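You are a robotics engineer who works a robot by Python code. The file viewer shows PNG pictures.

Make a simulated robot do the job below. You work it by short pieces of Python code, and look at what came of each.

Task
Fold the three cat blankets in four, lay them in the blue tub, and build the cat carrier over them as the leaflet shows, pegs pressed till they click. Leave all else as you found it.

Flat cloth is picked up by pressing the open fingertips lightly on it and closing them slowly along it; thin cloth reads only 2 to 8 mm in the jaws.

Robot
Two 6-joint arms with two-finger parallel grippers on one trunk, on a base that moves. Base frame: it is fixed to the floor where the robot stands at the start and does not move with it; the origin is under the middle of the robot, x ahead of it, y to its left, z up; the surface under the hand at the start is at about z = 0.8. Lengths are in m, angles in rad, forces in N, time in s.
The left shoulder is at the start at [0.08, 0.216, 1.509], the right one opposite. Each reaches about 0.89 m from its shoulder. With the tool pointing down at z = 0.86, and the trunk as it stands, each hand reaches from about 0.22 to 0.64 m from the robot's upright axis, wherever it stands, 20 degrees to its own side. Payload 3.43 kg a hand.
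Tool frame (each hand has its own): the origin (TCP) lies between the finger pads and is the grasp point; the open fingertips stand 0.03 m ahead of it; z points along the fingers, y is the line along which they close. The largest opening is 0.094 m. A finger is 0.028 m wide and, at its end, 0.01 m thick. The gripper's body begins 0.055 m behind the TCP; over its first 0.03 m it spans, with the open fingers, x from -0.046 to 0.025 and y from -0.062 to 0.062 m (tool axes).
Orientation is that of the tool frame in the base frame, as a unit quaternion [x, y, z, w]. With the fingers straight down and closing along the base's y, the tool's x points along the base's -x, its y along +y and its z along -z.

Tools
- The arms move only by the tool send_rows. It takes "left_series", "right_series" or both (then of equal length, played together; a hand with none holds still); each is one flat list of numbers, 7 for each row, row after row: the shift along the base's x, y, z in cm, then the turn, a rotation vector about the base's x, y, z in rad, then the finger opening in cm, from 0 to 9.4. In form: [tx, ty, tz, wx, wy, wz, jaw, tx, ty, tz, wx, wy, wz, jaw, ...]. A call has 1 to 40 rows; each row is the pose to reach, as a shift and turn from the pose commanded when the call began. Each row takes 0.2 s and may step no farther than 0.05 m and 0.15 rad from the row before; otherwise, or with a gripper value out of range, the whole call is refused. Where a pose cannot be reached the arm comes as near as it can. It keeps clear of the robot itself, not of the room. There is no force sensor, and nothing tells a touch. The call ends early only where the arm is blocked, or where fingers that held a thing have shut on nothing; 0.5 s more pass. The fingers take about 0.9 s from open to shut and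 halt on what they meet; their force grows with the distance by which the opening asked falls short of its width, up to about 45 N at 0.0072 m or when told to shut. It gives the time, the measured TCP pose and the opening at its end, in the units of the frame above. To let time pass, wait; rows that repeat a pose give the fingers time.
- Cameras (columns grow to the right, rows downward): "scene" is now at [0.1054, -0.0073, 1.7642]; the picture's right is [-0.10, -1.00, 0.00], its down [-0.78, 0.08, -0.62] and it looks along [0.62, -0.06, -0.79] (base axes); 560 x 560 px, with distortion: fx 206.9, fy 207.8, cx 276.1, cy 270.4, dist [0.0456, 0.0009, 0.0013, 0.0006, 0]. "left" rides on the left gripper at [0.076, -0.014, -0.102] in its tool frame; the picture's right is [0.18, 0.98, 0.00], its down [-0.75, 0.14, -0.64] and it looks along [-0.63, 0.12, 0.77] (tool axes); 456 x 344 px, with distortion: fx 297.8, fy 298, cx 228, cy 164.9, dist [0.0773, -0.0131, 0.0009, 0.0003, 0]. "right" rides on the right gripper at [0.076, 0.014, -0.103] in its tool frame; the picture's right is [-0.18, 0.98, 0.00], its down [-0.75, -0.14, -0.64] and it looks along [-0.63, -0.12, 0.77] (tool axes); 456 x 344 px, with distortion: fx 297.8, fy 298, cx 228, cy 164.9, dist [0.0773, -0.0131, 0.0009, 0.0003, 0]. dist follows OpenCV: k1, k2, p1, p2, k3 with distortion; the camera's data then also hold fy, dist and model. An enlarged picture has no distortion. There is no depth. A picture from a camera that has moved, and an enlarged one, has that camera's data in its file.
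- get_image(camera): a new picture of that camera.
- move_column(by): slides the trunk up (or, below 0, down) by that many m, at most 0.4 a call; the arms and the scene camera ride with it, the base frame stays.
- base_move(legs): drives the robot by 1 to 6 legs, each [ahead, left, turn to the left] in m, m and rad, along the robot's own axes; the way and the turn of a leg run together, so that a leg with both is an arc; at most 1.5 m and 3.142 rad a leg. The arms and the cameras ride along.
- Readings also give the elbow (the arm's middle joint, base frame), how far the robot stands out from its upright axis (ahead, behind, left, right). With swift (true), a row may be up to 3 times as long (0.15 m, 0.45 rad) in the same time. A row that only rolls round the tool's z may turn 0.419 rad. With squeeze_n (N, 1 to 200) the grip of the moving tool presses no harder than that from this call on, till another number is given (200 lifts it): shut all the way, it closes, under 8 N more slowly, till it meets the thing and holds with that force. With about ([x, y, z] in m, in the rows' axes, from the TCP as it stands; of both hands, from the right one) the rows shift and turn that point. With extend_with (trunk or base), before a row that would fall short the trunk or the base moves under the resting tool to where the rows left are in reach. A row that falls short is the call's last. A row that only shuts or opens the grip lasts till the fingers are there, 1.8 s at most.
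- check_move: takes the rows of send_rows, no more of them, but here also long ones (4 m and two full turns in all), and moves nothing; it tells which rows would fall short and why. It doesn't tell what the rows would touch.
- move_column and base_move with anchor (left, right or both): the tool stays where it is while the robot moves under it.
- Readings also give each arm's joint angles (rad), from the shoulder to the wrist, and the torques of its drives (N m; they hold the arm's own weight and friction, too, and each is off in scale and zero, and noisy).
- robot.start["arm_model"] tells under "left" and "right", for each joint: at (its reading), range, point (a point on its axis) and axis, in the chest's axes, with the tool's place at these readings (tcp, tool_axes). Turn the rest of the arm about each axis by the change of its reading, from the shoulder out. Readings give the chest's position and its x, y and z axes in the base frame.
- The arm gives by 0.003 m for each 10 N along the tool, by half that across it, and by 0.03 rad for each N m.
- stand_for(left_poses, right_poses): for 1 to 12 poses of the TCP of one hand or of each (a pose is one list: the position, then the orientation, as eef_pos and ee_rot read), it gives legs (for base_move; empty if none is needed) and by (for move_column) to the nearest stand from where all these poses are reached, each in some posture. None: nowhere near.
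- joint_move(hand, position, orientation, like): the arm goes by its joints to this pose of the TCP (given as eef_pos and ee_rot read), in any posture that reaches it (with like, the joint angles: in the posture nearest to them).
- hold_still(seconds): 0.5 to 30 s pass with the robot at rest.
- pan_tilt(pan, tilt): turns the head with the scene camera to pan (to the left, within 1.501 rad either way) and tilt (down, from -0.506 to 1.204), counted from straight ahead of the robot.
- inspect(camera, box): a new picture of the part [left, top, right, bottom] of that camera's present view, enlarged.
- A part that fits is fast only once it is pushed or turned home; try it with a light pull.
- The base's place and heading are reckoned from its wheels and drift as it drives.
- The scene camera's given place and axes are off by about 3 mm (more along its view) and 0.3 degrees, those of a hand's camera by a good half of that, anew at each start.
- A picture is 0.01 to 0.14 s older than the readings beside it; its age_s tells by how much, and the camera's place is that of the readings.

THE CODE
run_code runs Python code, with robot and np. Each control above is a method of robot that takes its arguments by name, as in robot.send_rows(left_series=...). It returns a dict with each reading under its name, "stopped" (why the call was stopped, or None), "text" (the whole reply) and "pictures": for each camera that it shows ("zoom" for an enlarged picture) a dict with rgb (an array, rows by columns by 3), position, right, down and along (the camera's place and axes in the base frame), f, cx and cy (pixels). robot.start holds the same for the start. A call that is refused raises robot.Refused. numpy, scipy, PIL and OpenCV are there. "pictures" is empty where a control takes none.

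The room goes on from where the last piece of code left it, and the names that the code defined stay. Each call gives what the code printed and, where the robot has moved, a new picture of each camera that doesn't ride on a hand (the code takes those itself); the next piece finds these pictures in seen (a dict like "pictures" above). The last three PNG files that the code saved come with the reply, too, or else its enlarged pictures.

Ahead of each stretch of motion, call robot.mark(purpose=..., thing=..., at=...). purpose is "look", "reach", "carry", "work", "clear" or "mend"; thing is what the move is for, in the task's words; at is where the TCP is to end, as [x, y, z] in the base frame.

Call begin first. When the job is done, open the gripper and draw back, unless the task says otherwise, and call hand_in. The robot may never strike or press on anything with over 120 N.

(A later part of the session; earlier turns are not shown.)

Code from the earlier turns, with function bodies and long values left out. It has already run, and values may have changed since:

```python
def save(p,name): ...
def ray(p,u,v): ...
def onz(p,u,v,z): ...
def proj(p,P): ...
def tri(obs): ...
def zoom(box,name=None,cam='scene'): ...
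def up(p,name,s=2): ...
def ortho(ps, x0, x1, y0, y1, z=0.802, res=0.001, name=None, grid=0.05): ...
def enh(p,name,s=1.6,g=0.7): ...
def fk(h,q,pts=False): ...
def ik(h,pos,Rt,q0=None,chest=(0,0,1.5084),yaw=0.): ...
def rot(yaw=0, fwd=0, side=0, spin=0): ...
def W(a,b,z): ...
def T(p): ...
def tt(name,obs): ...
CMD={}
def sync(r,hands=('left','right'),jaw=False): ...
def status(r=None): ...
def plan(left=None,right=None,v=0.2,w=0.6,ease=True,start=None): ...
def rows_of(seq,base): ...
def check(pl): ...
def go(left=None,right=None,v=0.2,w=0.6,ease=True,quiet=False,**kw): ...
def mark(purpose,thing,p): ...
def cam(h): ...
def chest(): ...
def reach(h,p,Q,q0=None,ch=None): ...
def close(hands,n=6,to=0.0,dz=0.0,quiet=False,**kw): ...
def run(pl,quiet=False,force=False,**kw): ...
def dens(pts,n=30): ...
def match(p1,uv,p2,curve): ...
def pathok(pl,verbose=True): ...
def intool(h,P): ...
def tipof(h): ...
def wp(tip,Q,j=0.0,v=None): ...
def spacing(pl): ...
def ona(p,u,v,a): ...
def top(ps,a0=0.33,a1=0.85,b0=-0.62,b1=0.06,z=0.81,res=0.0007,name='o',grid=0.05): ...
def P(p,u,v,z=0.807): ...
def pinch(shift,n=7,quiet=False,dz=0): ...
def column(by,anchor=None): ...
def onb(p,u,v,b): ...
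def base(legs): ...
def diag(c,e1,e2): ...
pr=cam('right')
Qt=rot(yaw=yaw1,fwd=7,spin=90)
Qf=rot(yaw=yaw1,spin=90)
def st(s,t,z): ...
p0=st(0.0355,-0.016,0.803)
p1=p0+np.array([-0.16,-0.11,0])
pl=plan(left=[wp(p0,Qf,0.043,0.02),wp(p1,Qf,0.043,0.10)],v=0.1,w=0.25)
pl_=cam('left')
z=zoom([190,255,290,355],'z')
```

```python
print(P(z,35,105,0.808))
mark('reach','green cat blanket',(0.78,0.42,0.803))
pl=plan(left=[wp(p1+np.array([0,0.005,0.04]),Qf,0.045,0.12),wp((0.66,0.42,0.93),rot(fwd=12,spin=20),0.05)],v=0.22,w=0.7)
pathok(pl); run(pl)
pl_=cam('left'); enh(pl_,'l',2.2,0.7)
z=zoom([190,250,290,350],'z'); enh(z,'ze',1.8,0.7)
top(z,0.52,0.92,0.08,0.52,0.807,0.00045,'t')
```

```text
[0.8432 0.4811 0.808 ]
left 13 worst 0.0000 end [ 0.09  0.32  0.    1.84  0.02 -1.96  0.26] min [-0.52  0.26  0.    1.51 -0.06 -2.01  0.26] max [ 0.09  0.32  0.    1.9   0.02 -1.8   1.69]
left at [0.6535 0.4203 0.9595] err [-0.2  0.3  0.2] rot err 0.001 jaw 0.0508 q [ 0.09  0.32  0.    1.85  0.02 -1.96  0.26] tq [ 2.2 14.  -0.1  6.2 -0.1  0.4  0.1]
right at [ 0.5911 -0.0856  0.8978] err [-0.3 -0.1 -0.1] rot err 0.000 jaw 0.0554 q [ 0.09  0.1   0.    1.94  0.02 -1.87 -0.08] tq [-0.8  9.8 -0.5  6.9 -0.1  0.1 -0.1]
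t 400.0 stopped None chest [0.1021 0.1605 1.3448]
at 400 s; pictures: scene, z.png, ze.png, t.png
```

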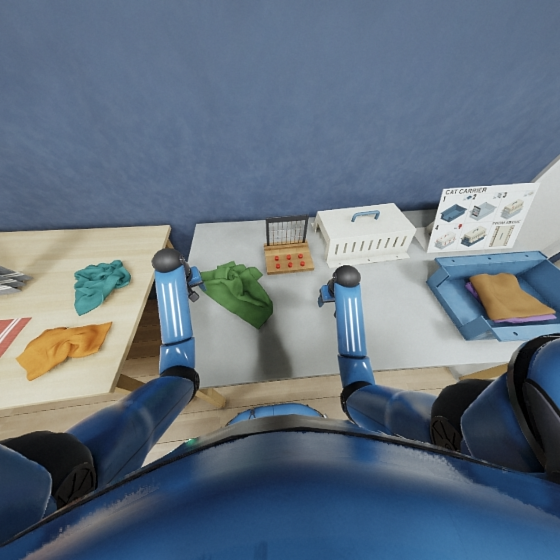

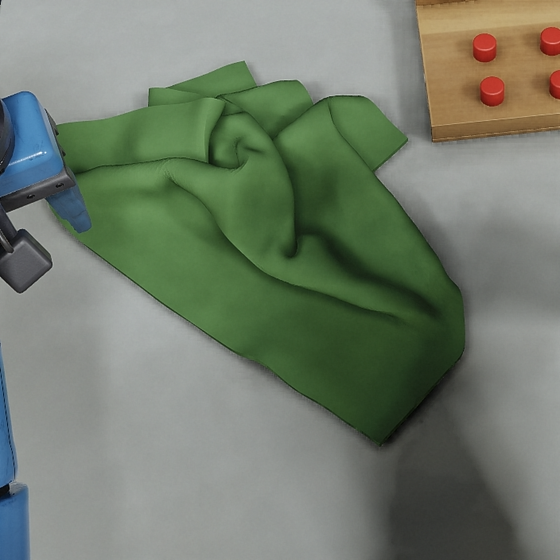

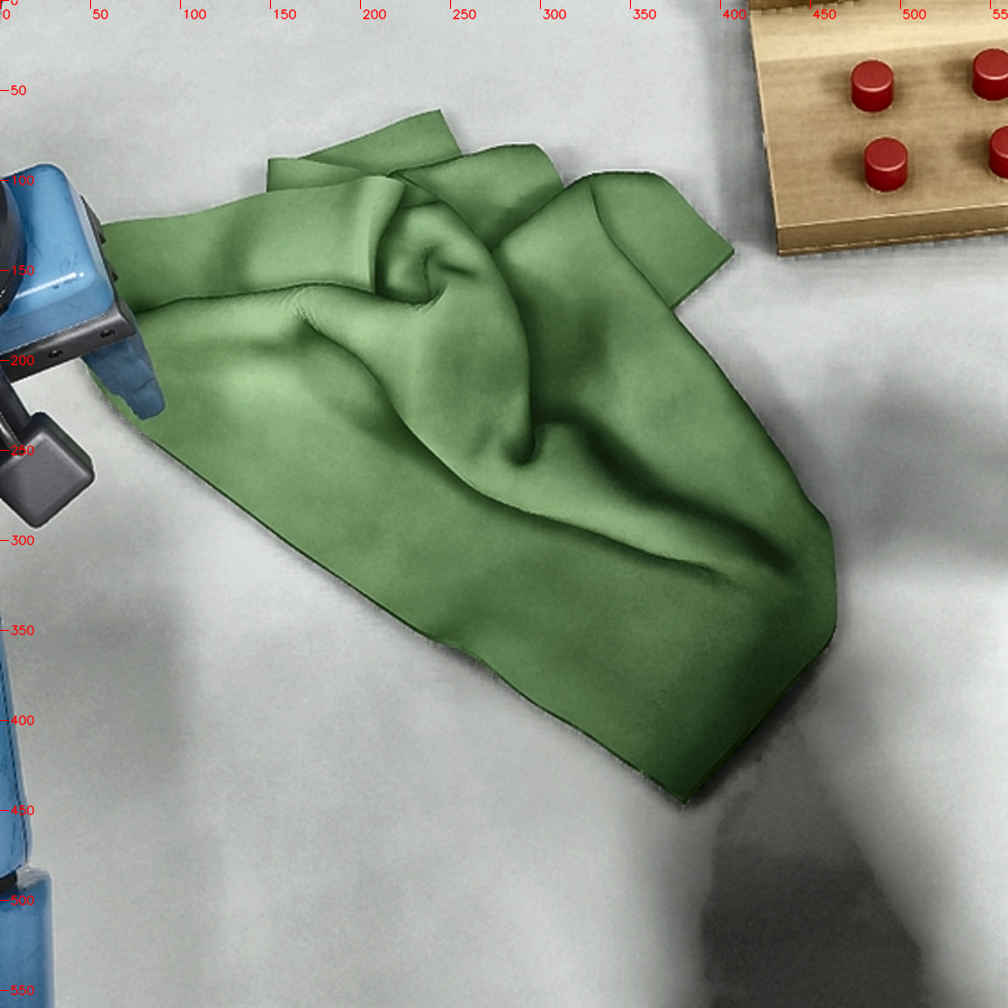

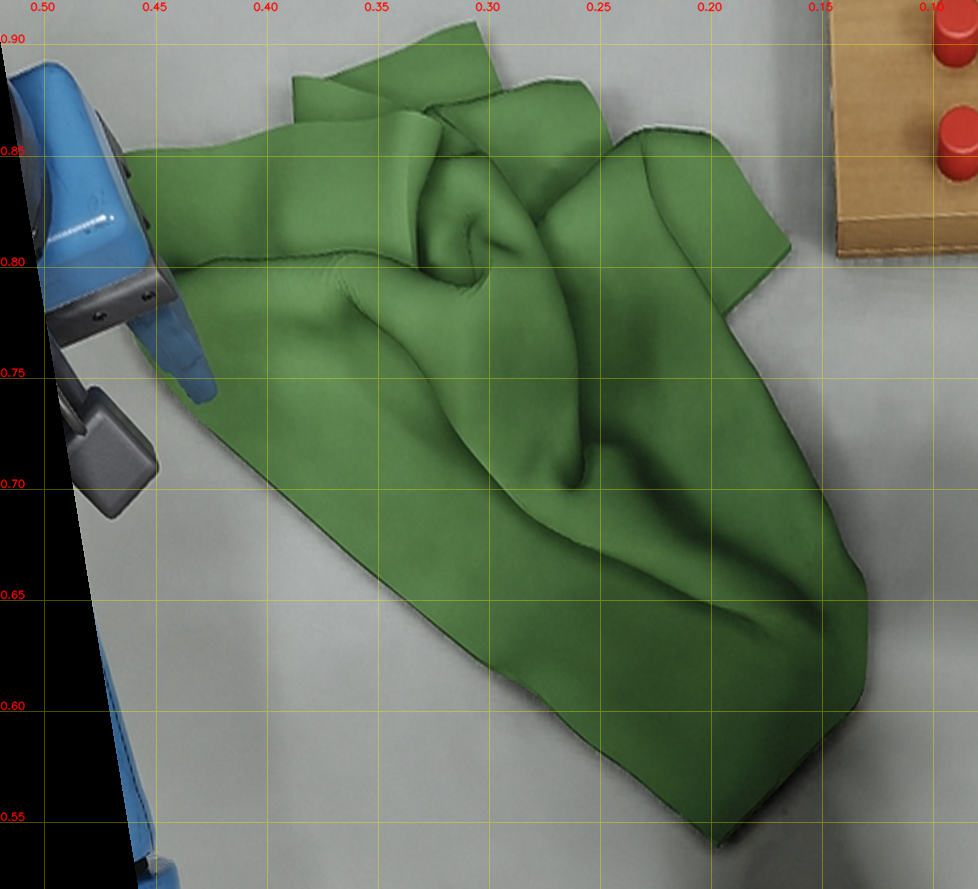

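```python
enh(pl_,'l',2.2,0.7)
for ch in (1.345,1.30,1.27,1.24):
    for f in (0,10,20):
        q,e=reach('left',np.array([0.832,0.443,0.803]),rot(fwd=f),ch=np.array([0.102,0.1604,ch])); print(ch,f,np.round(q,2),round(e,4))
```

```text
1.345 0 [ 0.09  0.97  0.    0.22 -0.   -1.07 -0.1 ] 0.0399
1.345 10 [ 0.1   0.96  0.    0.22  0.02 -0.95 -0.12] 0.0183
1.345 20 [ 0.11  0.86  0.    0.37  0.05 -0.88 -0.14] 0.0
1.3 0 [ 0.09  1.04  0.    0.22 -0.   -1.17 -0.1 ] 0.0247
1.3 10 [ 0.1   1.02  0.    0.22  0.02 -1.06 -0.12] 0.0021
1.3 20 [ 0.11  0.74  0.    0.75  0.04 -1.14 -0.12] 0.0
1.27 0 [ 0.09  1.08  0.    0.22 -0.   -1.25 -0.1 ] 0.0159
1.27 10 [ 0.1   0.91  0.    0.56  0.02 -1.29 -0.11] 0.0
1.27 20 [ 0.11  0.72  0.    0.88  0.04 -1.26 -0.12] 0.0
1.24 0 [ 0.09  1.13  0.    0.22 -0.   -1.32 -0.1 ] 0.0081
1.24 10 [ 0.1   0.87  0.    0.71  0.02 -1.42 -0.11] 0.0
1.24 20 [ 0.11  0.72  0.    0.98  0.04 -1.35 -0.12] 0.0
at 400 s; pictures: l.png
```

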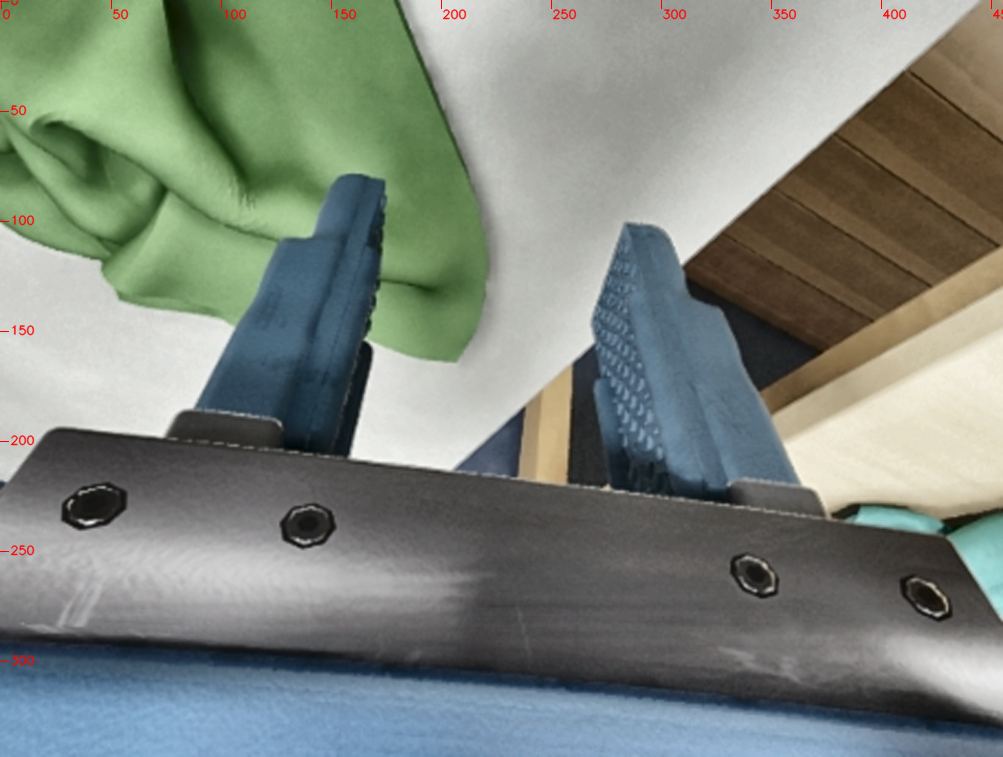

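```python
for zz in (0.8045,0.81,0.82): print(P(pl_,207,163,zz),P(pl_,221,120,zz),P(pl_,170,156,zz))
N=P(z,380,445,0.8045); Nl=P(z,240,355,0.8045); Ns=P(z,462,357,0.808); print(N,Nl,Ns)
el=(Nl-N)[:2]; el/=np.linalg.norm(el); es=np.array([el[1],-el[0]]); print(el,es)
yawN=np.degrees(np.arctan2(es[1],es[0]))
gN=np.r_[N[:2]+0.016*el+0.037*es,0.8027]; QN=rot(yaw=yawN,spin=90); print(gN,yawN)
gB=np.array([0.832,0.443,0.805]); QB=rot(yaw=5,fwd=11)
c2=np.array([0.102,0.1604,1.27])
for dz in (0,0.045): print(reach('right',gN+[0,0,dz],QN,ch=c2),reach('left',gB+[0,0,dz],QB,ch=c2))
```

```text
[0.8465 0.4815 0.8045] [0.772  0.4609 0.8045] [0.8631 0.4369 0.8045]
[0.8401 0.4792 0.81  ] [0.7673 0.4591 0.81  ] [0.8564 0.4356 0.81  ]
[0.8285 0.475  0.82  ] [0.7588 0.4558 0.82  ] [0.8441 0.4333 0.82  ]
[0.5405 0.197  0.8045] [0.6199 0.2988 0.8045] [0.6018 0.1337 0.808 ]
[0.6147 0.7888] [ 0.7888 -0.6147]
[0.5795 0.1869 0.8027] -37.93008363865853
(array([-0.54  ,  0.3282,  0.    ,  1.5747,  0.0002, -1.9033, -0.3614]), 1.0561249116406931e-13) (array([ 0.095 ,  0.8771,  0.    ,  0.6182,  0.0029, -1.3037, -0.0155]), 6.45101661890385e-09)
(array([-0.5399,  0.3534,  0.    ,  1.6731,  0.0002, -2.0071, -0.3614]), 0.0052160025866052236) (array([ 0.095 ,  0.8493,  0.    ,  0.8138,  0.0028, -1.4716, -0.015 ]), 6.034943709050682e-14)
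at 400 s; pictures: none, as the robot has not moved
```

```python
gB=np.array([0.836,0.4425,0.8054]); QB=rot(yaw=10,fwd=11)
mark('reach','green cat blanket',gB)
pl=plan(left=[wp(gB+[-0.004,0,0.125],QB,0.044)],right=[wp(gN+[0,0,0.115],rot(yaw=yawN,fwd=2,side=5,spin=90),0.044)],v=0.2)
pathok(pl); run(pl,quiet=True)
column(-0.075)
pl_=cam('left'); enh(pl_,'l',2.2,0.7)
pr=cam('right'); enh(pr,'r',2.2,0.7)
```

```text
left 10 worst 0.0000 end [ 0.09  0.83  0.    0.96 -0.02 -1.6   0.08] min [ 0.09  0.33  0.    0.96 -0.02 -1.95  0.08] max [ 0.09  0.83  0.    1.82  0.02 -1.6   0.25]
right 10 worst 0.0058 end [-0.54  0.32  0.    1.8  -0.   -2.01 -0.36] min [-0.54  0.1   0.    1.8  -0.   -2.01 -0.36] max [ 0.07  0.32  0.    1.97  0.02 -1.87 -0.09]
Traceback (most recent call last):
  File "code144", line 4, in <module>
    pathok(pl); run(pl,quiet=True)
                ~~~^^^^^^^^^^^^^^^
  File "code25", line 10, in run
    raise RuntimeError('NOT RUN (%d rows): '%N+c['text'])
RuntimeError: NOT RUN (10 rows): right hand would fall short: row 8, 9, 10 (row 8: joint 5 at its end (1 is at the shoulder); short by 0.023 m and 0.07 rad; the last pose is in reach with the trunk moved by 0.05 m; with extend_with the robot looks for a place from which the rows are in reach)
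at 400 s; pictures: scene
```

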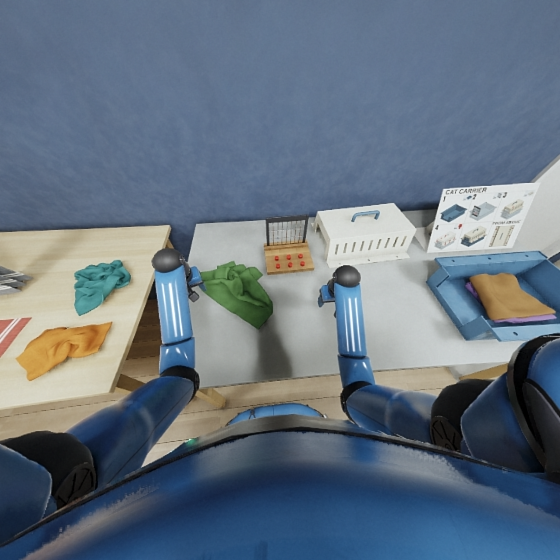

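```python
pl=plan(left=[wp(gB+[-0.004,0,0.125],QB,0.044)],right=[wp(gN+[0,0,0.115],rot(yaw=yawN,fwd=4,side=11,spin=90),0.044)],v=0.2)
pathok(pl); run(pl,quiet=True)
column(-0.075)
pl_=cam('left'); enh(pl_,'l',2.2,0.7)
pr=cam('right'); enh(pr,'r',2.2,0.7)
```

```text
left 10 worst 0.0000 end [ 0.09  0.83  0.    0.96 -0.02 -1.6   0.08] min [ 0.09  0.33  0.    0.96 -0.02 -1.95  0.08] max [ 0.09  0.83  0.    1.82  0.02 -1.6   0.25]
right 10 worst 0.0000 end [-0.54  0.26  0.    1.89  0.   -1.95 -0.35] min [-0.54  0.09  0.    1.89  0.   -1.95 -0.35] max [ 0.07  0.26  0.    1.99  0.02 -1.87 -0.09]
left at [0.8261 0.4415 0.8849] err [-0.2 -0.   0.7] rot err 0.005 jaw 0.0448 q [ 0.09  0.83  0.    0.96 -0.02 -1.61  0.08] tq [ 2.4 22.8 -0.2  6.6 -0.1  0.4  0. ]
right at [0.5742 0.1823 0.873 ] err [-0.2 -1.3  1.5] rot err 0.007 jaw 0.0435 q [-0.54  0.26  0.    1.89  0.   -1.96 -0.35] tq [-1.2 11.8 -0.5  6.3 -0.   0.3 -0.1]
t 404.7 stopped None chest [0.1021 0.1607 1.2692]
at 405 s; pictures: scene, l.png, r.png
```

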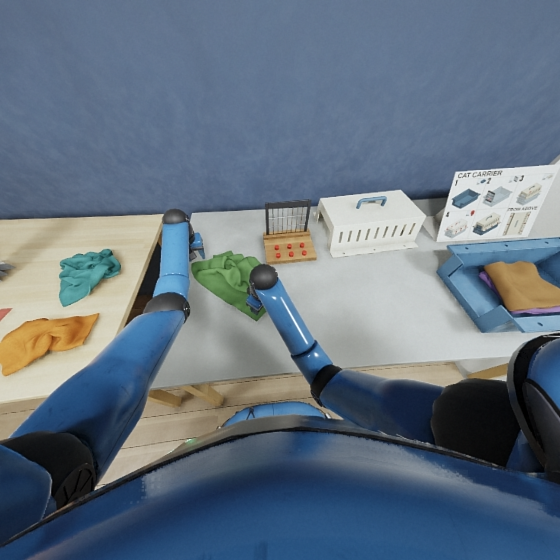

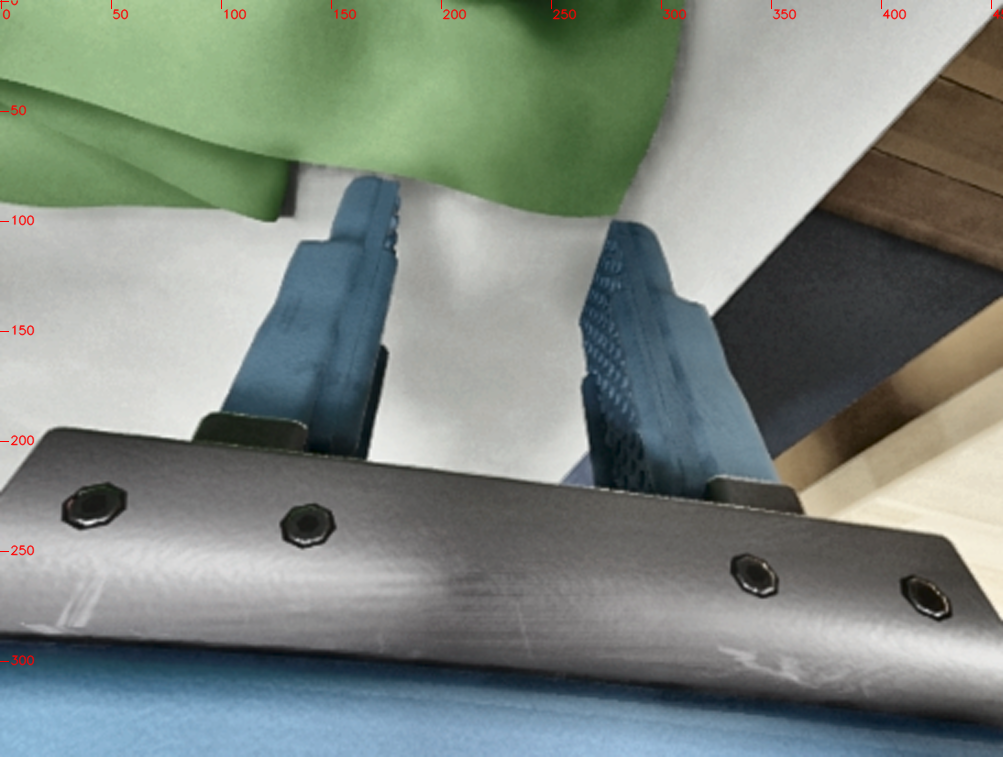

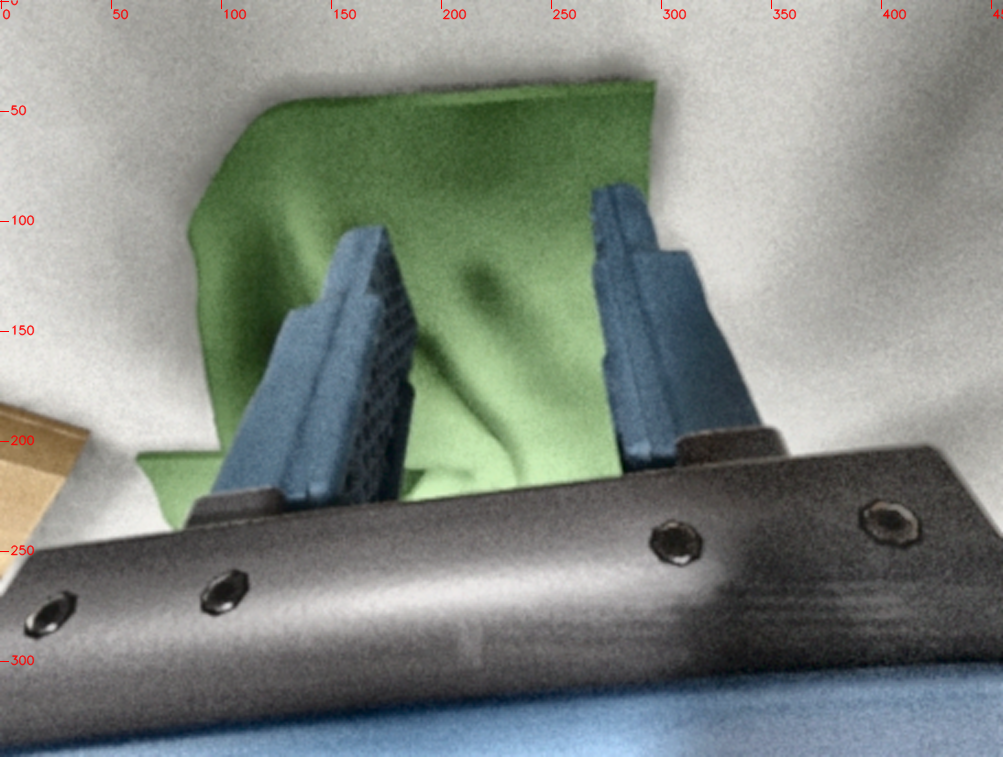

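```python
for uv in [(280,97),(240,96),(200,82),(135,73),(300,50),(309,5)]: print(uv,P(pl_,*uv,0.8045),P(pl_,*uv,0.812))
for uv in [(297,37),(210,42),(130,46),(294,90)]: print(uv,P(pr,*uv,0.8045),P(pr,*uv,0.812))
```

```text
(280, 97) [0.8465 0.4837 0.8045] [0.8415 0.4804 0.812 ]
(240, 96) [0.8557 0.4579 0.8045] [0.8503 0.4558 0.812 ]
(200, 82) [0.855  0.4292 0.8045] [0.8497 0.4284 0.812 ]
(135, 73) [0.8643 0.3885 0.8045] [0.8585 0.3895 0.812 ]
(300, 50) [0.8121 0.4784 0.8045] [0.8087 0.4754 0.812 ]
(309, 5) [0.7891 0.4697 0.8045] [0.7867 0.4671 0.812 ]
(297, 37) [0.542  0.1987 0.8045] [0.5399 0.1949 0.812 ]
(210, 42) [0.5745 0.1659 0.8045] [0.5709 0.1637 0.812 ]
(130, 46) [0.606  0.1346 0.8045] [0.6008 0.1339 0.812 ]
(294, 90) [0.5647 0.2239 0.8045] [0.5615 0.2189 0.812 ]
at 405 s; pictures: none, as the robot has not moved
```

```python
gB=np.array([0.836,0.4445,0.8054]); gN=np.array([0.578,0.185,0.8027]); QN=rot(yaw=-42,spin=90)
pl=plan(left=[wp(gB+[0,0,0.015],QB,0.044,0.08),wp(gB,QB,0.044,0.03)],right=[wp(gN+[0,0,0.015],QN,0.044,0.08),wp(gN,QN,0.044,0.03)],v=0.1,w=0.4)
pathok(pl); run(pl)
pl_=cam('left'); enh(pl_,'l',2,0.7)
pr=cam('right'); enh(pr,'r',2,0.7)
```

```text
left 8 worst 0.0000 end [ 0.09  0.84  0.    0.78 -0.01 -1.43  0.08] min [ 0.09  0.83  0.    0.78 -0.02 -1.59  0.08] max [ 0.09  0.84  0.    0.95 -0.01 -1.43  0.08]
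right 8 worst 0.0058 end [-0.54  0.34  0.    1.65  0.   -2.   -0.29] min [-0.54  0.27  0.    1.65 -0.   -2.01 -0.35] max [-0.54  0.35  0.    1.87  0.   -1.95 -0.29]
Traceback (most recent call last):
  File "code147", line 3, in <module>
    pathok(pl); run(pl)
                ~~~^^^^
  File "code25", line 10, in run
    raise RuntimeError('NOT RUN (%d rows): '%N+c['text'])
RuntimeError: NOT RUN (8 rows): right hand would fall short: row 4, 5 (row 4: joint 5 at its end (1 is at the shoulder); short by 0.004 m and 0.052 rad; another posture of the arm reaches the last pose; with extend_with the robot looks for a place from which the rows are in reach)
at 405 s; pictures: scene
```

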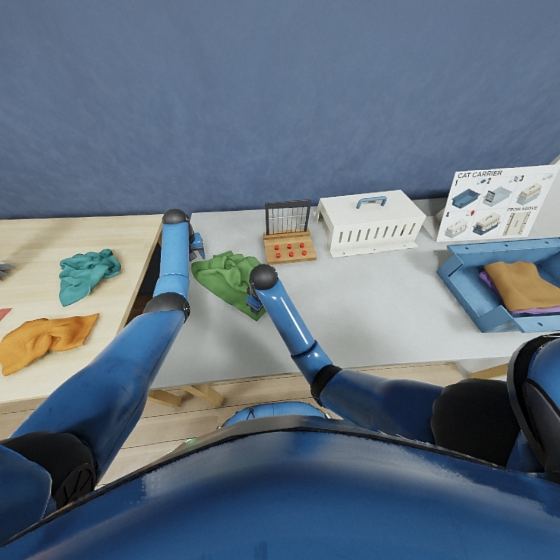

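```python
gN=np.array([0.579,0.186,0.8041]); QN=rot(yaw=-42,side=6,spin=90)
pl=plan(left=[wp(gB+[0,0,0.015],QB,0.044,0.08),wp(gB,QB,0.044,0.03)],right=[wp(gN+[0,0,0.015],rot(yaw=-42,side=8,spin=90),0.044,0.08),wp(gN,QN,0.044,0.03)],v=0.1,w=0.4)
pathok(pl); run(pl)
pl_=cam('left'); enh(pl_,'l',2,0.7)
pr=cam('right'); enh(pr,'r',2,0.7)
```

```text
left 7 worst 0.0000 end [ 0.09  0.84  0.    0.78 -0.01 -1.43  0.08] min [ 0.09  0.83  0.    0.78 -0.02 -1.58  0.08] max [ 0.09  0.84  0.    0.94 -0.01 -1.43  0.08]
right 7 worst 0.0000 end [-0.52  0.29  0.    1.74  0.03 -1.92 -0.29] min [-0.54  0.27  0.    1.74  0.01 -1.94 -0.35] max [-0.52  0.29  0.    1.88  0.04 -1.92 -0.29]
left at [0.8294 0.4435 0.8364] err [-1.   0.   1.6] rot err 0.006 jaw 0.0437 q [ 0.09  0.83  0.    0.8  -0.01 -1.44  0.07] tq [ 2.8 20.6 -0.   5.8 -0.1  0.2  0.1]
right at [0.5762 0.182  0.8356] err [-0.7 -1.7  1.7] rot err 0.005 jaw 0.0435 q [-0.52  0.28  0.    1.75  0.03 -1.93 -0.3 ] tq [-1.1 11.3 -0.6  5.6  0.   0.  -0.2]
t 406.6 stopped None chest [0.1017 0.1604 1.2692]
at 407 s; pictures: scene, l.png, r.png
```

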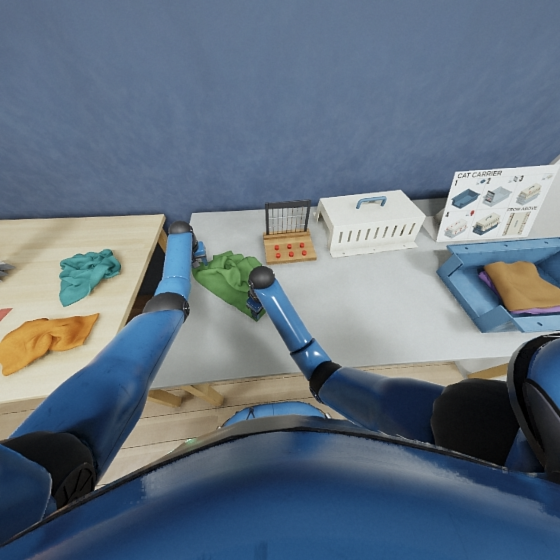

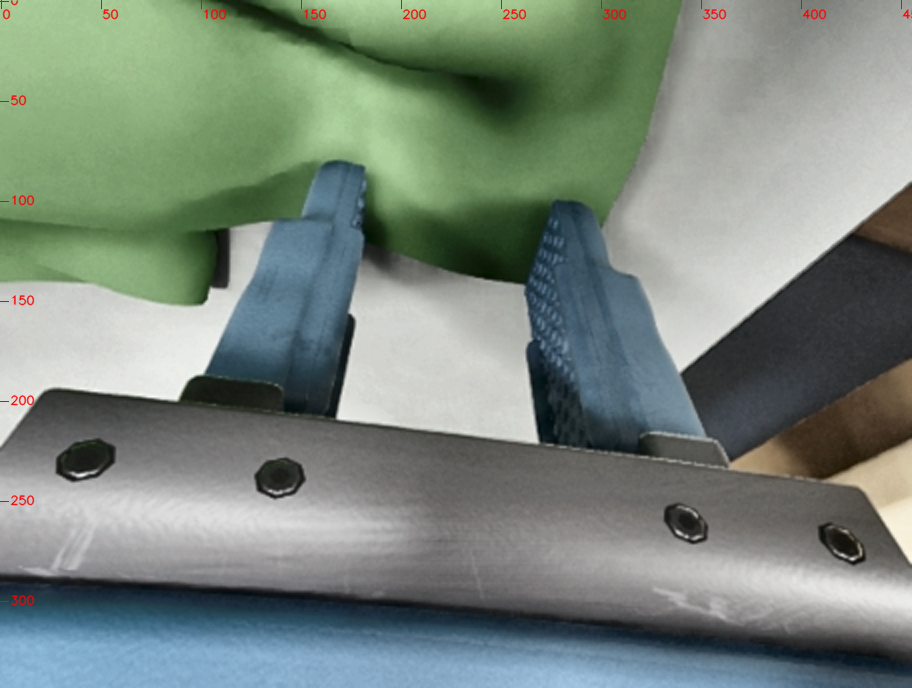

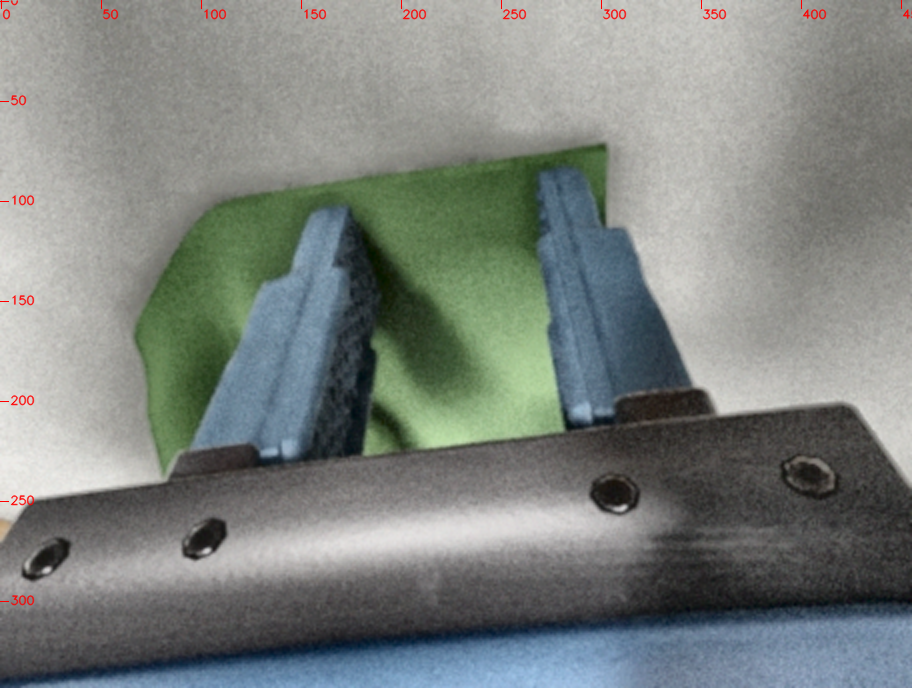

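```python
pinch({'left':0.016*np.array([0.17,-0.98,0]),'right':0.016*np.array([0.743,-0.669,0])},7)
pl_=cam('left'); enh(pl_,'l',2,0.7)
pr=cam('right'); enh(pr,'r',2,0.7)
```

```text
left at [0.8325 0.4276 0.8365] err [-0.6 -0.2  1.7] rot err 0.006 jaw 0.0046 q [ 0.06  0.85  0.    0.78 -0.03 -1.44  0.1 ] tq [ 2.5 21.3 -0.1  5.9  0.   0.3  0. ]
right at [0.5878 0.1718 0.8357] err [-0.9 -1.2  1.8] rot err 0.006 jaw 0.0038 q [-0.49  0.3   0.    1.73  0.03 -1.92 -0.33] tq [-0.5 11.6 -0.4  5.7  0.  -0.2 -0.1]
t 408.8 stopped None chest [0.1015 0.1606 1.2692]
at 409 s; pictures: scene, l.png, r.png
```

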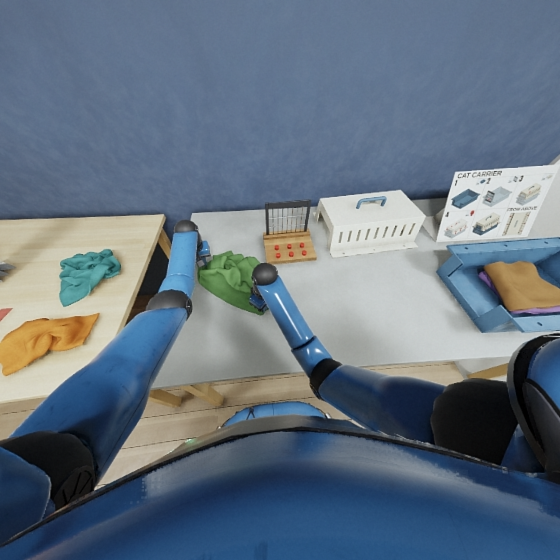

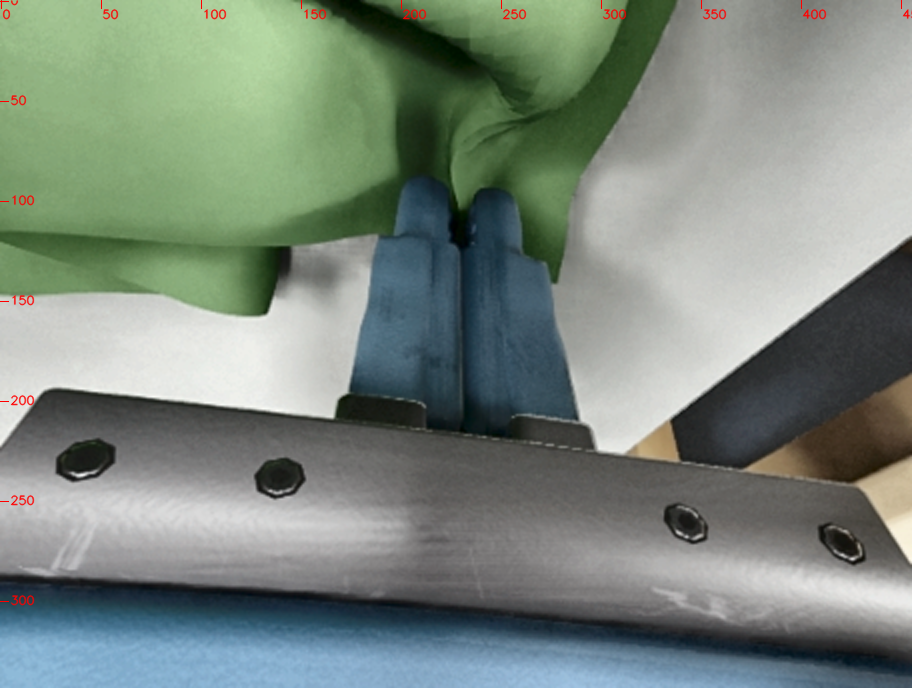

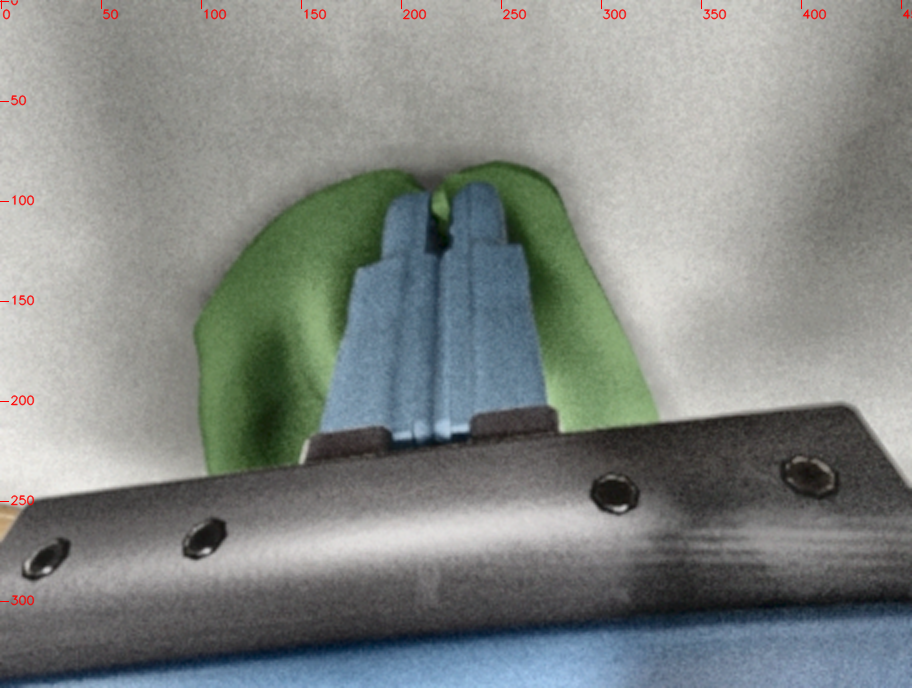

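```python
mark('work','green cat blanket',(0.69,0.345,1.24))
column(0.238)
print(CMD['left'][2],CMD['right'][2],tipof('left'),tipof('right'))
z=zoom([190,245,300,355],'z')
```

```text
left at [0.8327 0.4276 1.0725] err [-0.4 -0.2 -1.2] rot err 0.006 jaw 0.0046 q [ 0.06  0.85  0.    0.77 -0.02 -1.43  0.1 ] tq [ 2.8 23.6 -0.   7.3 -0.1  0.3  0. ]
right at [0.5887 0.1718 1.0716] err [-0.1 -1.2 -1.2] rot err 0.004 jaw 0.0038 q [-0.49  0.3   0.    1.72  0.03 -1.92 -0.33] tq [-0.9 13.3 -0.7  7.2  0.  -0.1 -0. ]
t 412.4 stopped None chest [0.1026 0.1607 1.5081]
0.0 0.0 [0.8387 0.4288 1.0443] [0.5909 0.1753 1.043 ]
at 413 s; pictures: scene, z.png
```

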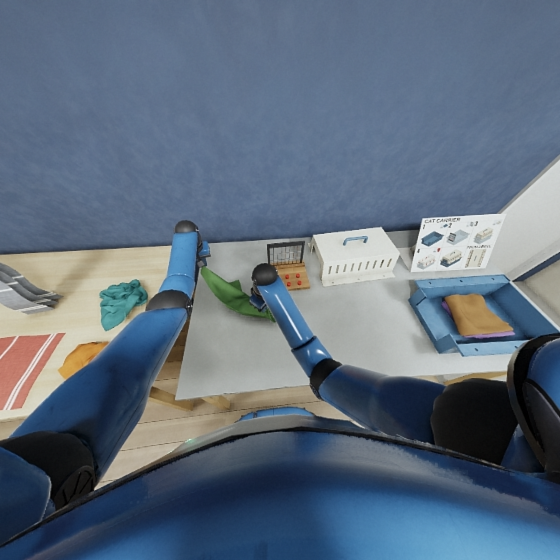

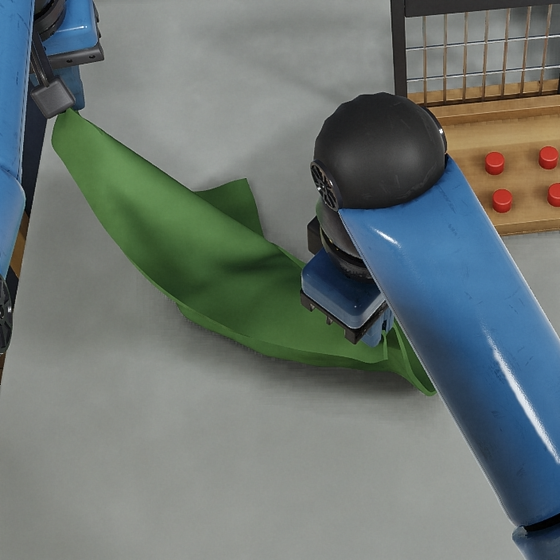

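```python
pl=plan(left=[wp((0.775,0.39,1.14),rot(fwd=24,side=-15,spin=48)),wp((0.70,0.345,1.25),rot(fwd=36,side=-30,spin=90))],
        right=[wp((0.635,0.07,1.14),rot(fwd=27,side=4,spin=68)),wp((0.70,-0.028,1.25),rot(fwd=45,spin=90))],v=0.16,w=0.6)
pathok(pl); print(spacing(pl)); run(pl)
z=zoom([190,220,370,400],'z')
```

```text
left 17 worst 0.0000 end [ 0.16  0.37  0.    2.12  0.54 -1.82  1.9 ] min [ 0.07  0.37  0.    0.81 -0.01 -1.82  0.12] max [ 0.16  0.83  0.    2.12  0.54 -1.45  1.9 ]
right 17 worst 0.0000 end [-0.07  0.3   0.    2.25 -0.05 -1.77 -1.53] min [-0.48  0.19  0.    1.74 -0.11 -1.93 -1.53] max [-0.07  0.3   0.    2.25  0.03 -1.77 -0.35]
[0.354 0.353 0.351 0.35  0.349 0.349 0.349 0.349 0.35  0.352 0.354 0.357 0.36  0.364 0.368 0.372 0.373]
left at [0.6826 0.3574 1.2703] err [ 0.2  0.2 -0.7] rot err 0.006 jaw 0.0046 q [ 0.16  0.37  0.    2.12  0.54 -1.82  1.9 ] tq [ 2.7 15.1 -0.   5.3  0.3  0.9  0. ]
right at [ 0.6789 -0.0291  1.271 ] err [ 0.2 -1.1 -0.2] rot err 0.003 jaw 0.0038 q [-0.06  0.3   0.    2.25 -0.05 -1.76 -1.53] tq [-1.1 11.5 -1.   5.7 -0.2  1.1 -0.2]
t 417.1 stopped None chest [0.1025 0.1608 1.5082]
at 417 s; pictures: scene, z.png
```

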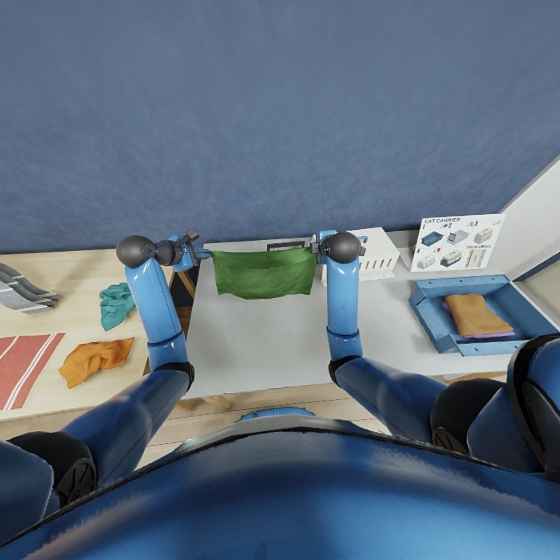

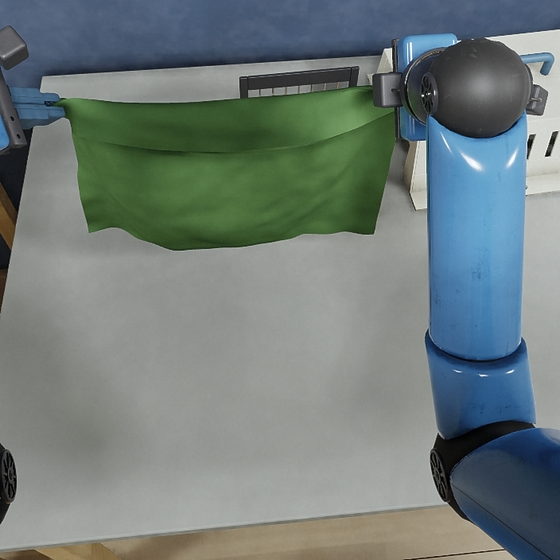

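```python
for uv in [(89,232),(374,235),(175,250),(240,245),(230,151),(230,100)]:
    print(uv,[np.round(ona(z,*uv,a),3).tolist() for a in (0.67,0.70,0.72)])
z2=zoom([200,225,330,320],'z2'); enh(z2,'z2e',1.8,0.8)
```

```text
(89, 232) [[0.67, 0.344, 1.049], [0.7, 0.357, 1.003], [0.72, 0.365, 0.972]]
(374, 235) [[0.67, -0.035, 0.987], [0.7, -0.047, 0.937], [0.72, -0.055, 0.903]]
(175, 250) [[0.67, 0.241, 0.988], [0.7, 0.247, 0.937], [0.72, 0.251, 0.904]]
(240, 245) [[0.67, 0.152, 0.988], [0.7, 0.152, 0.938], [0.72, 0.152, 0.904]]
(230, 151) [[0.67, 0.156, 1.194], [0.7, 0.156, 1.157], [0.72, 0.156, 1.133]]
(230, 100) [[0.67, 0.152, 1.277], [0.7, 0.152, 1.245], [0.72, 0.152, 1.224]]
at 421 s; pictures: z2.png, z2e.png
```

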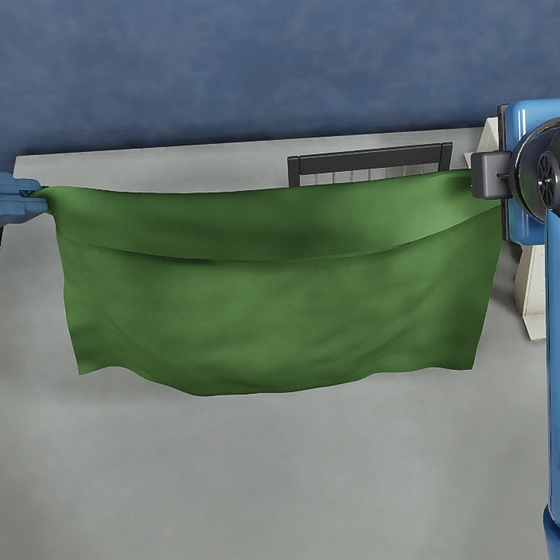

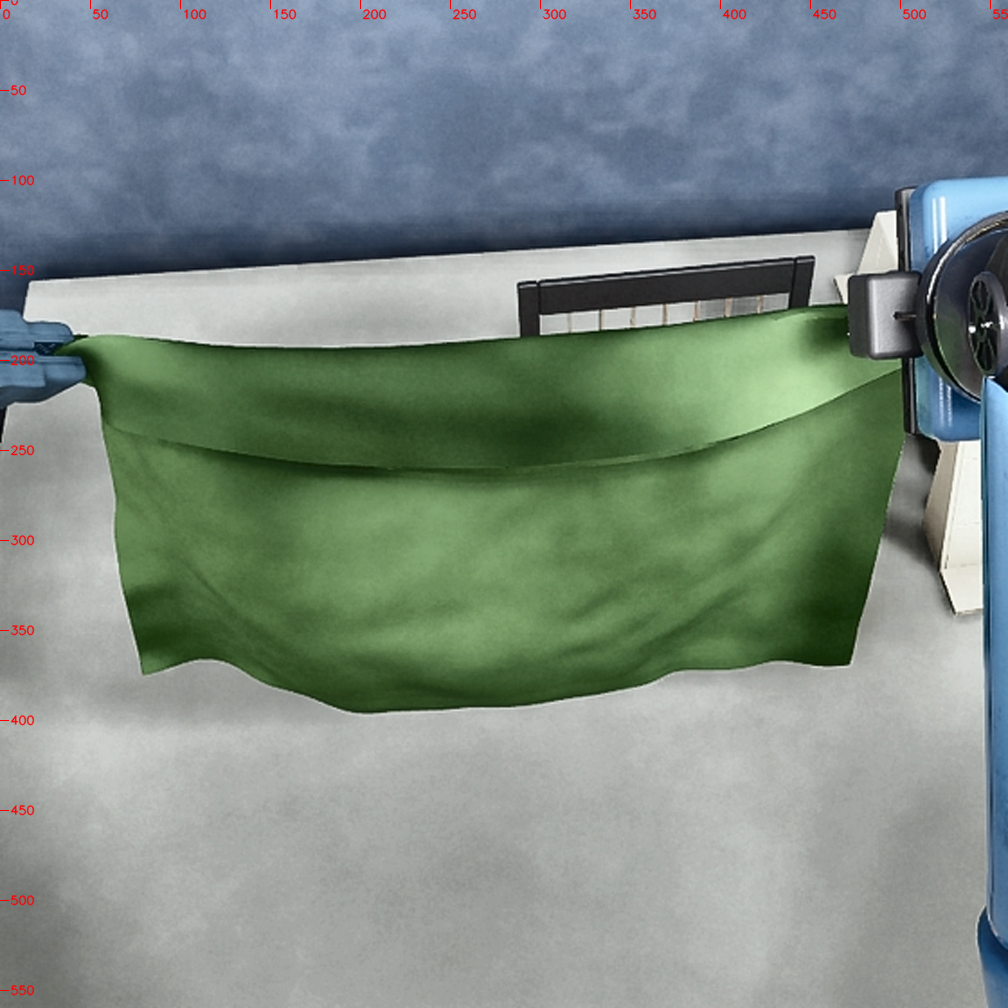

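```python
mark('work','green cat blanket',(0.44,0.35,0.915))
path=[(0.725,1.17,34,-22),(0.712,1.122,30,-17),(0.665,1.075,24,-12),(0.575,1.005,15,-6),(0.485,0.94,8,-2),(0.435,0.905,4,0)]
L=[wp((a,0.350,z_),rot(fwd=f,side=s,spin=90)) for a,z_,f,s in path]
R=[wp((a,-0.034,z_),rot(fwd=f+2,spin=90)) for a,z_,f,s in path]
pl=plan(left=L,right=R,v=0.15,w=0.6)
pathok(pl); print(spacing(pl)); run(pl)
z=zoom([190,260,340,410],'z')
top(z,0.38,0.80,-0.12,0.44,0.8045,0.0006,'t')
```

```text
Traceback (most recent call last):
  File "code153", line 5, in <module>
    pl=plan(left=L,right=R,v=0.15,w=0.6)
  File "code16", line 35, in plan
    d=max(d,np.linalg.norm(k[i+1][0]-k[i][0])/sp[i],R.from_matrix(k[i+1][1]@k[i][1].T).magnitude()/w,abs(k[i+1][2]-k[i][2])/0.09)
                                                    ^^^^^^^^^^^^^
AttributeError: 'list' object has no attribute 'from_matrix'
at 421 s; pictures: none, as the robot has not moved
```

```python
from scipy.spatial.transform import Rotation as R
import types,dis
used=set()
def gl(co):
    s={i.argval for i in dis.get_instructions(co) if i.opname=='LOAD_GLOBAL'}
    for c in co.co_consts:
        if isinstance(c,types.CodeType): s|=gl(c)
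    return s
for k,v in list(globals().items()):
    if isinstance(v,types.FunctionType) and v.__code__.co_filename.startswith('code'): used|=gl(v.__code__)
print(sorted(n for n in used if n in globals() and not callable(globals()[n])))
wl=[wp((a,0.350,z_),rot(fwd=f,side=s,spin=90)) for a,z_,f,s in path]
wr=[wp((a,-0.034,z_),rot(fwd=f+2,spin=90)) for a,z_,f,s in path]
pl=plan(left=wl,right=wr,v=0.15,w=0.6)
pathok(pl); print(spacing(pl))
```

```text
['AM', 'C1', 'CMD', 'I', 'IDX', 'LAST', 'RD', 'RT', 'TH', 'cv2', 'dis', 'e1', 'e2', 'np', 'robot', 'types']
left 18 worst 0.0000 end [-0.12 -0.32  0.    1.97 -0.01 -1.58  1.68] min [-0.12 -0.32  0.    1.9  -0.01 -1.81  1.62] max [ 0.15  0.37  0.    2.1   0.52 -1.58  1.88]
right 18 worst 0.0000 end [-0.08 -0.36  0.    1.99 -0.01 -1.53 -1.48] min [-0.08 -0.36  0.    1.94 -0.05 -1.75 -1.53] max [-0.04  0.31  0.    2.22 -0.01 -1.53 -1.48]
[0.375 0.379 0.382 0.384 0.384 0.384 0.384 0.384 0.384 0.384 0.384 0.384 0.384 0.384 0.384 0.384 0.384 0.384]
at 421 s; pictures: none, as the robot has not moved
```

```python
run(pl)
z=zoom([190,260,340,410],'z')
top(z,0.38,0.80,-0.12,0.44,0.8045,0.0006,'t')
```

```text
left at [0.4326 0.35   0.9347] err [-0.3 -0.  -0.2] rot err 0.004 jaw 0.0043 q [-0.12 -0.32  0.    1.97 -0.01 -1.58  1.68] tq [ 3.2  3.4  0.1  6.7 -0.1  0.1 -0. ]
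right at [ 0.4312 -0.0348  0.9342] err [-0.7 -0.8 -0.6] rot err 0.006 jaw 0.0035 q [-0.08 -0.36  0.    1.99 -0.01 -1.52 -1.48] tq [-0.9  2.9 -0.8  7.1 -0.  -0.2 -0.2]
t 425.7 stopped None chest [0.1024 0.1606 1.5082]
at 426 s; pictures: scene, z.png, t.png
```

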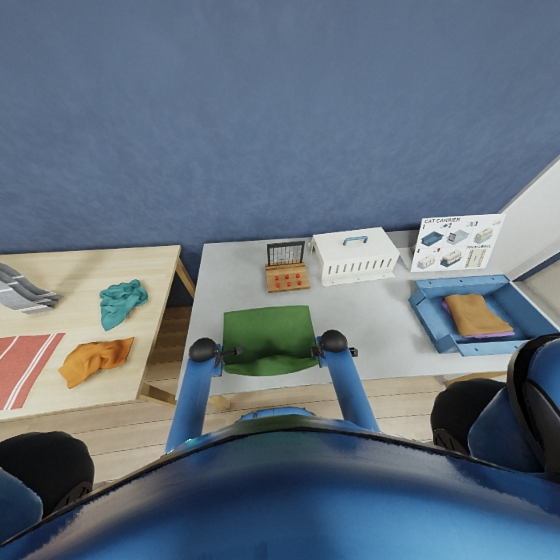

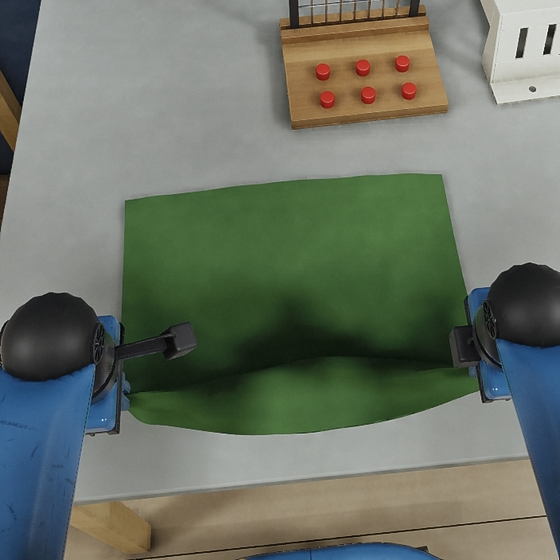

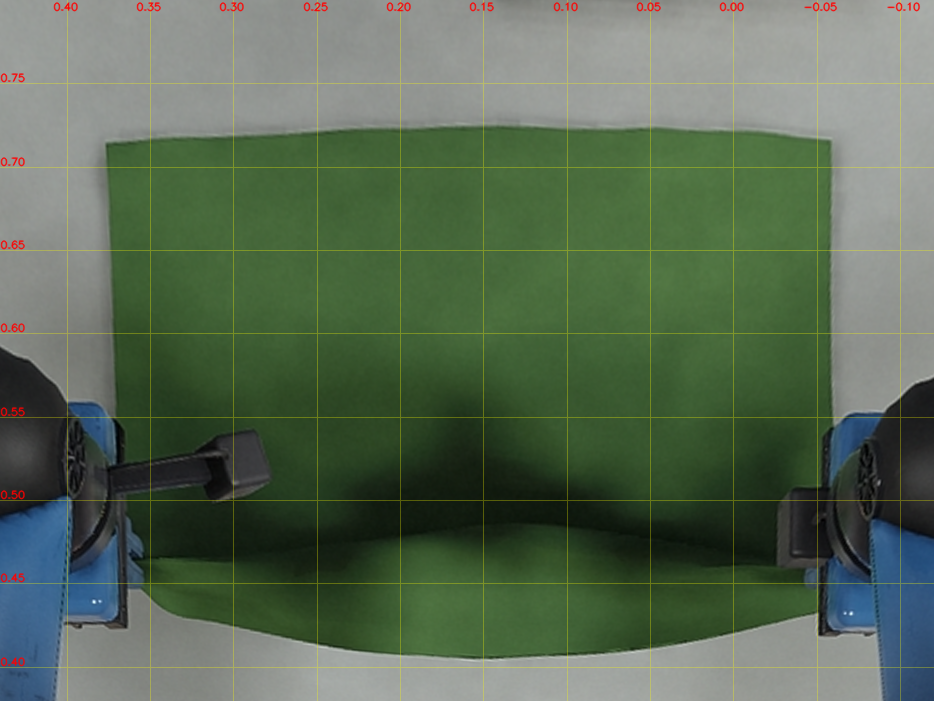

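```python
mark('work','green cat blanket',(0.66,0.35,0.83))
path=[(0.49,0.918,4),(0.55,0.926,5),(0.61,0.903,6),(0.645,0.862,7),(0.656,0.832,7)]
wl=[wp((a,0.352,z_),rot(fwd=f,spin=90)) for a,z_,f in path]
wr=[wp((a,-0.034,z_),rot(fwd=f,spin=90)) for a,z_,f in path]
pl=plan(left=wl,right=wr,v=0.13,w=0.6)
pathok(pl); run(pl)
z=zoom([200,270,340,390],'z')
top(z,0.46,0.80,-0.12,0.44,0.809,0.0006,'t')
pl_=cam('left'); pr=cam('right')
top([pl_],0.46,0.80,0.15,0.48,0.809,0.0006,'t2')
```

```text
left 13 worst 0.0000 end [-0.06  0.31  0.    1.02 -0.01 -1.21  1.63] min [-0.12 -0.31  0.    1.02 -0.01 -1.65  1.63] max [-0.06  0.31  0.    1.96 -0.01 -1.21  1.68]
right 13 worst 0.0000 end [-0.04  0.3   0.    1.04 -0.01 -1.22 -1.52] min [-0.08 -0.34  0.    1.04 -0.01 -1.65 -1.52] max [-0.04  0.3   0.    1.98 -0.   -1.22 -1.48]
left at [0.6522 0.3517 0.8616] err [-0.2 -0.3 -0.2] rot err 0.005 jaw 0.0043 q [-0.06  0.32  0.    1.02 -0.   -1.22  1.63] tq [ 2.6 14.1 -0.1  6.7 -0.1  0.2  0. ]
right at [ 0.6516 -0.0353  0.862 ] err [-0.7 -1.3  0.2] rot err 0.004 jaw 0.0035 q [-0.04  0.3   0.    1.04 -0.01 -1.22 -1.52] tq [-0.8 13.2 -0.6  6.6 -0.   0.1 -0.1]
t 428.8 stopped None chest [0.1018 0.1606 1.5082]
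at 429 s; pictures: scene, z.png, t.png, t2.png
```

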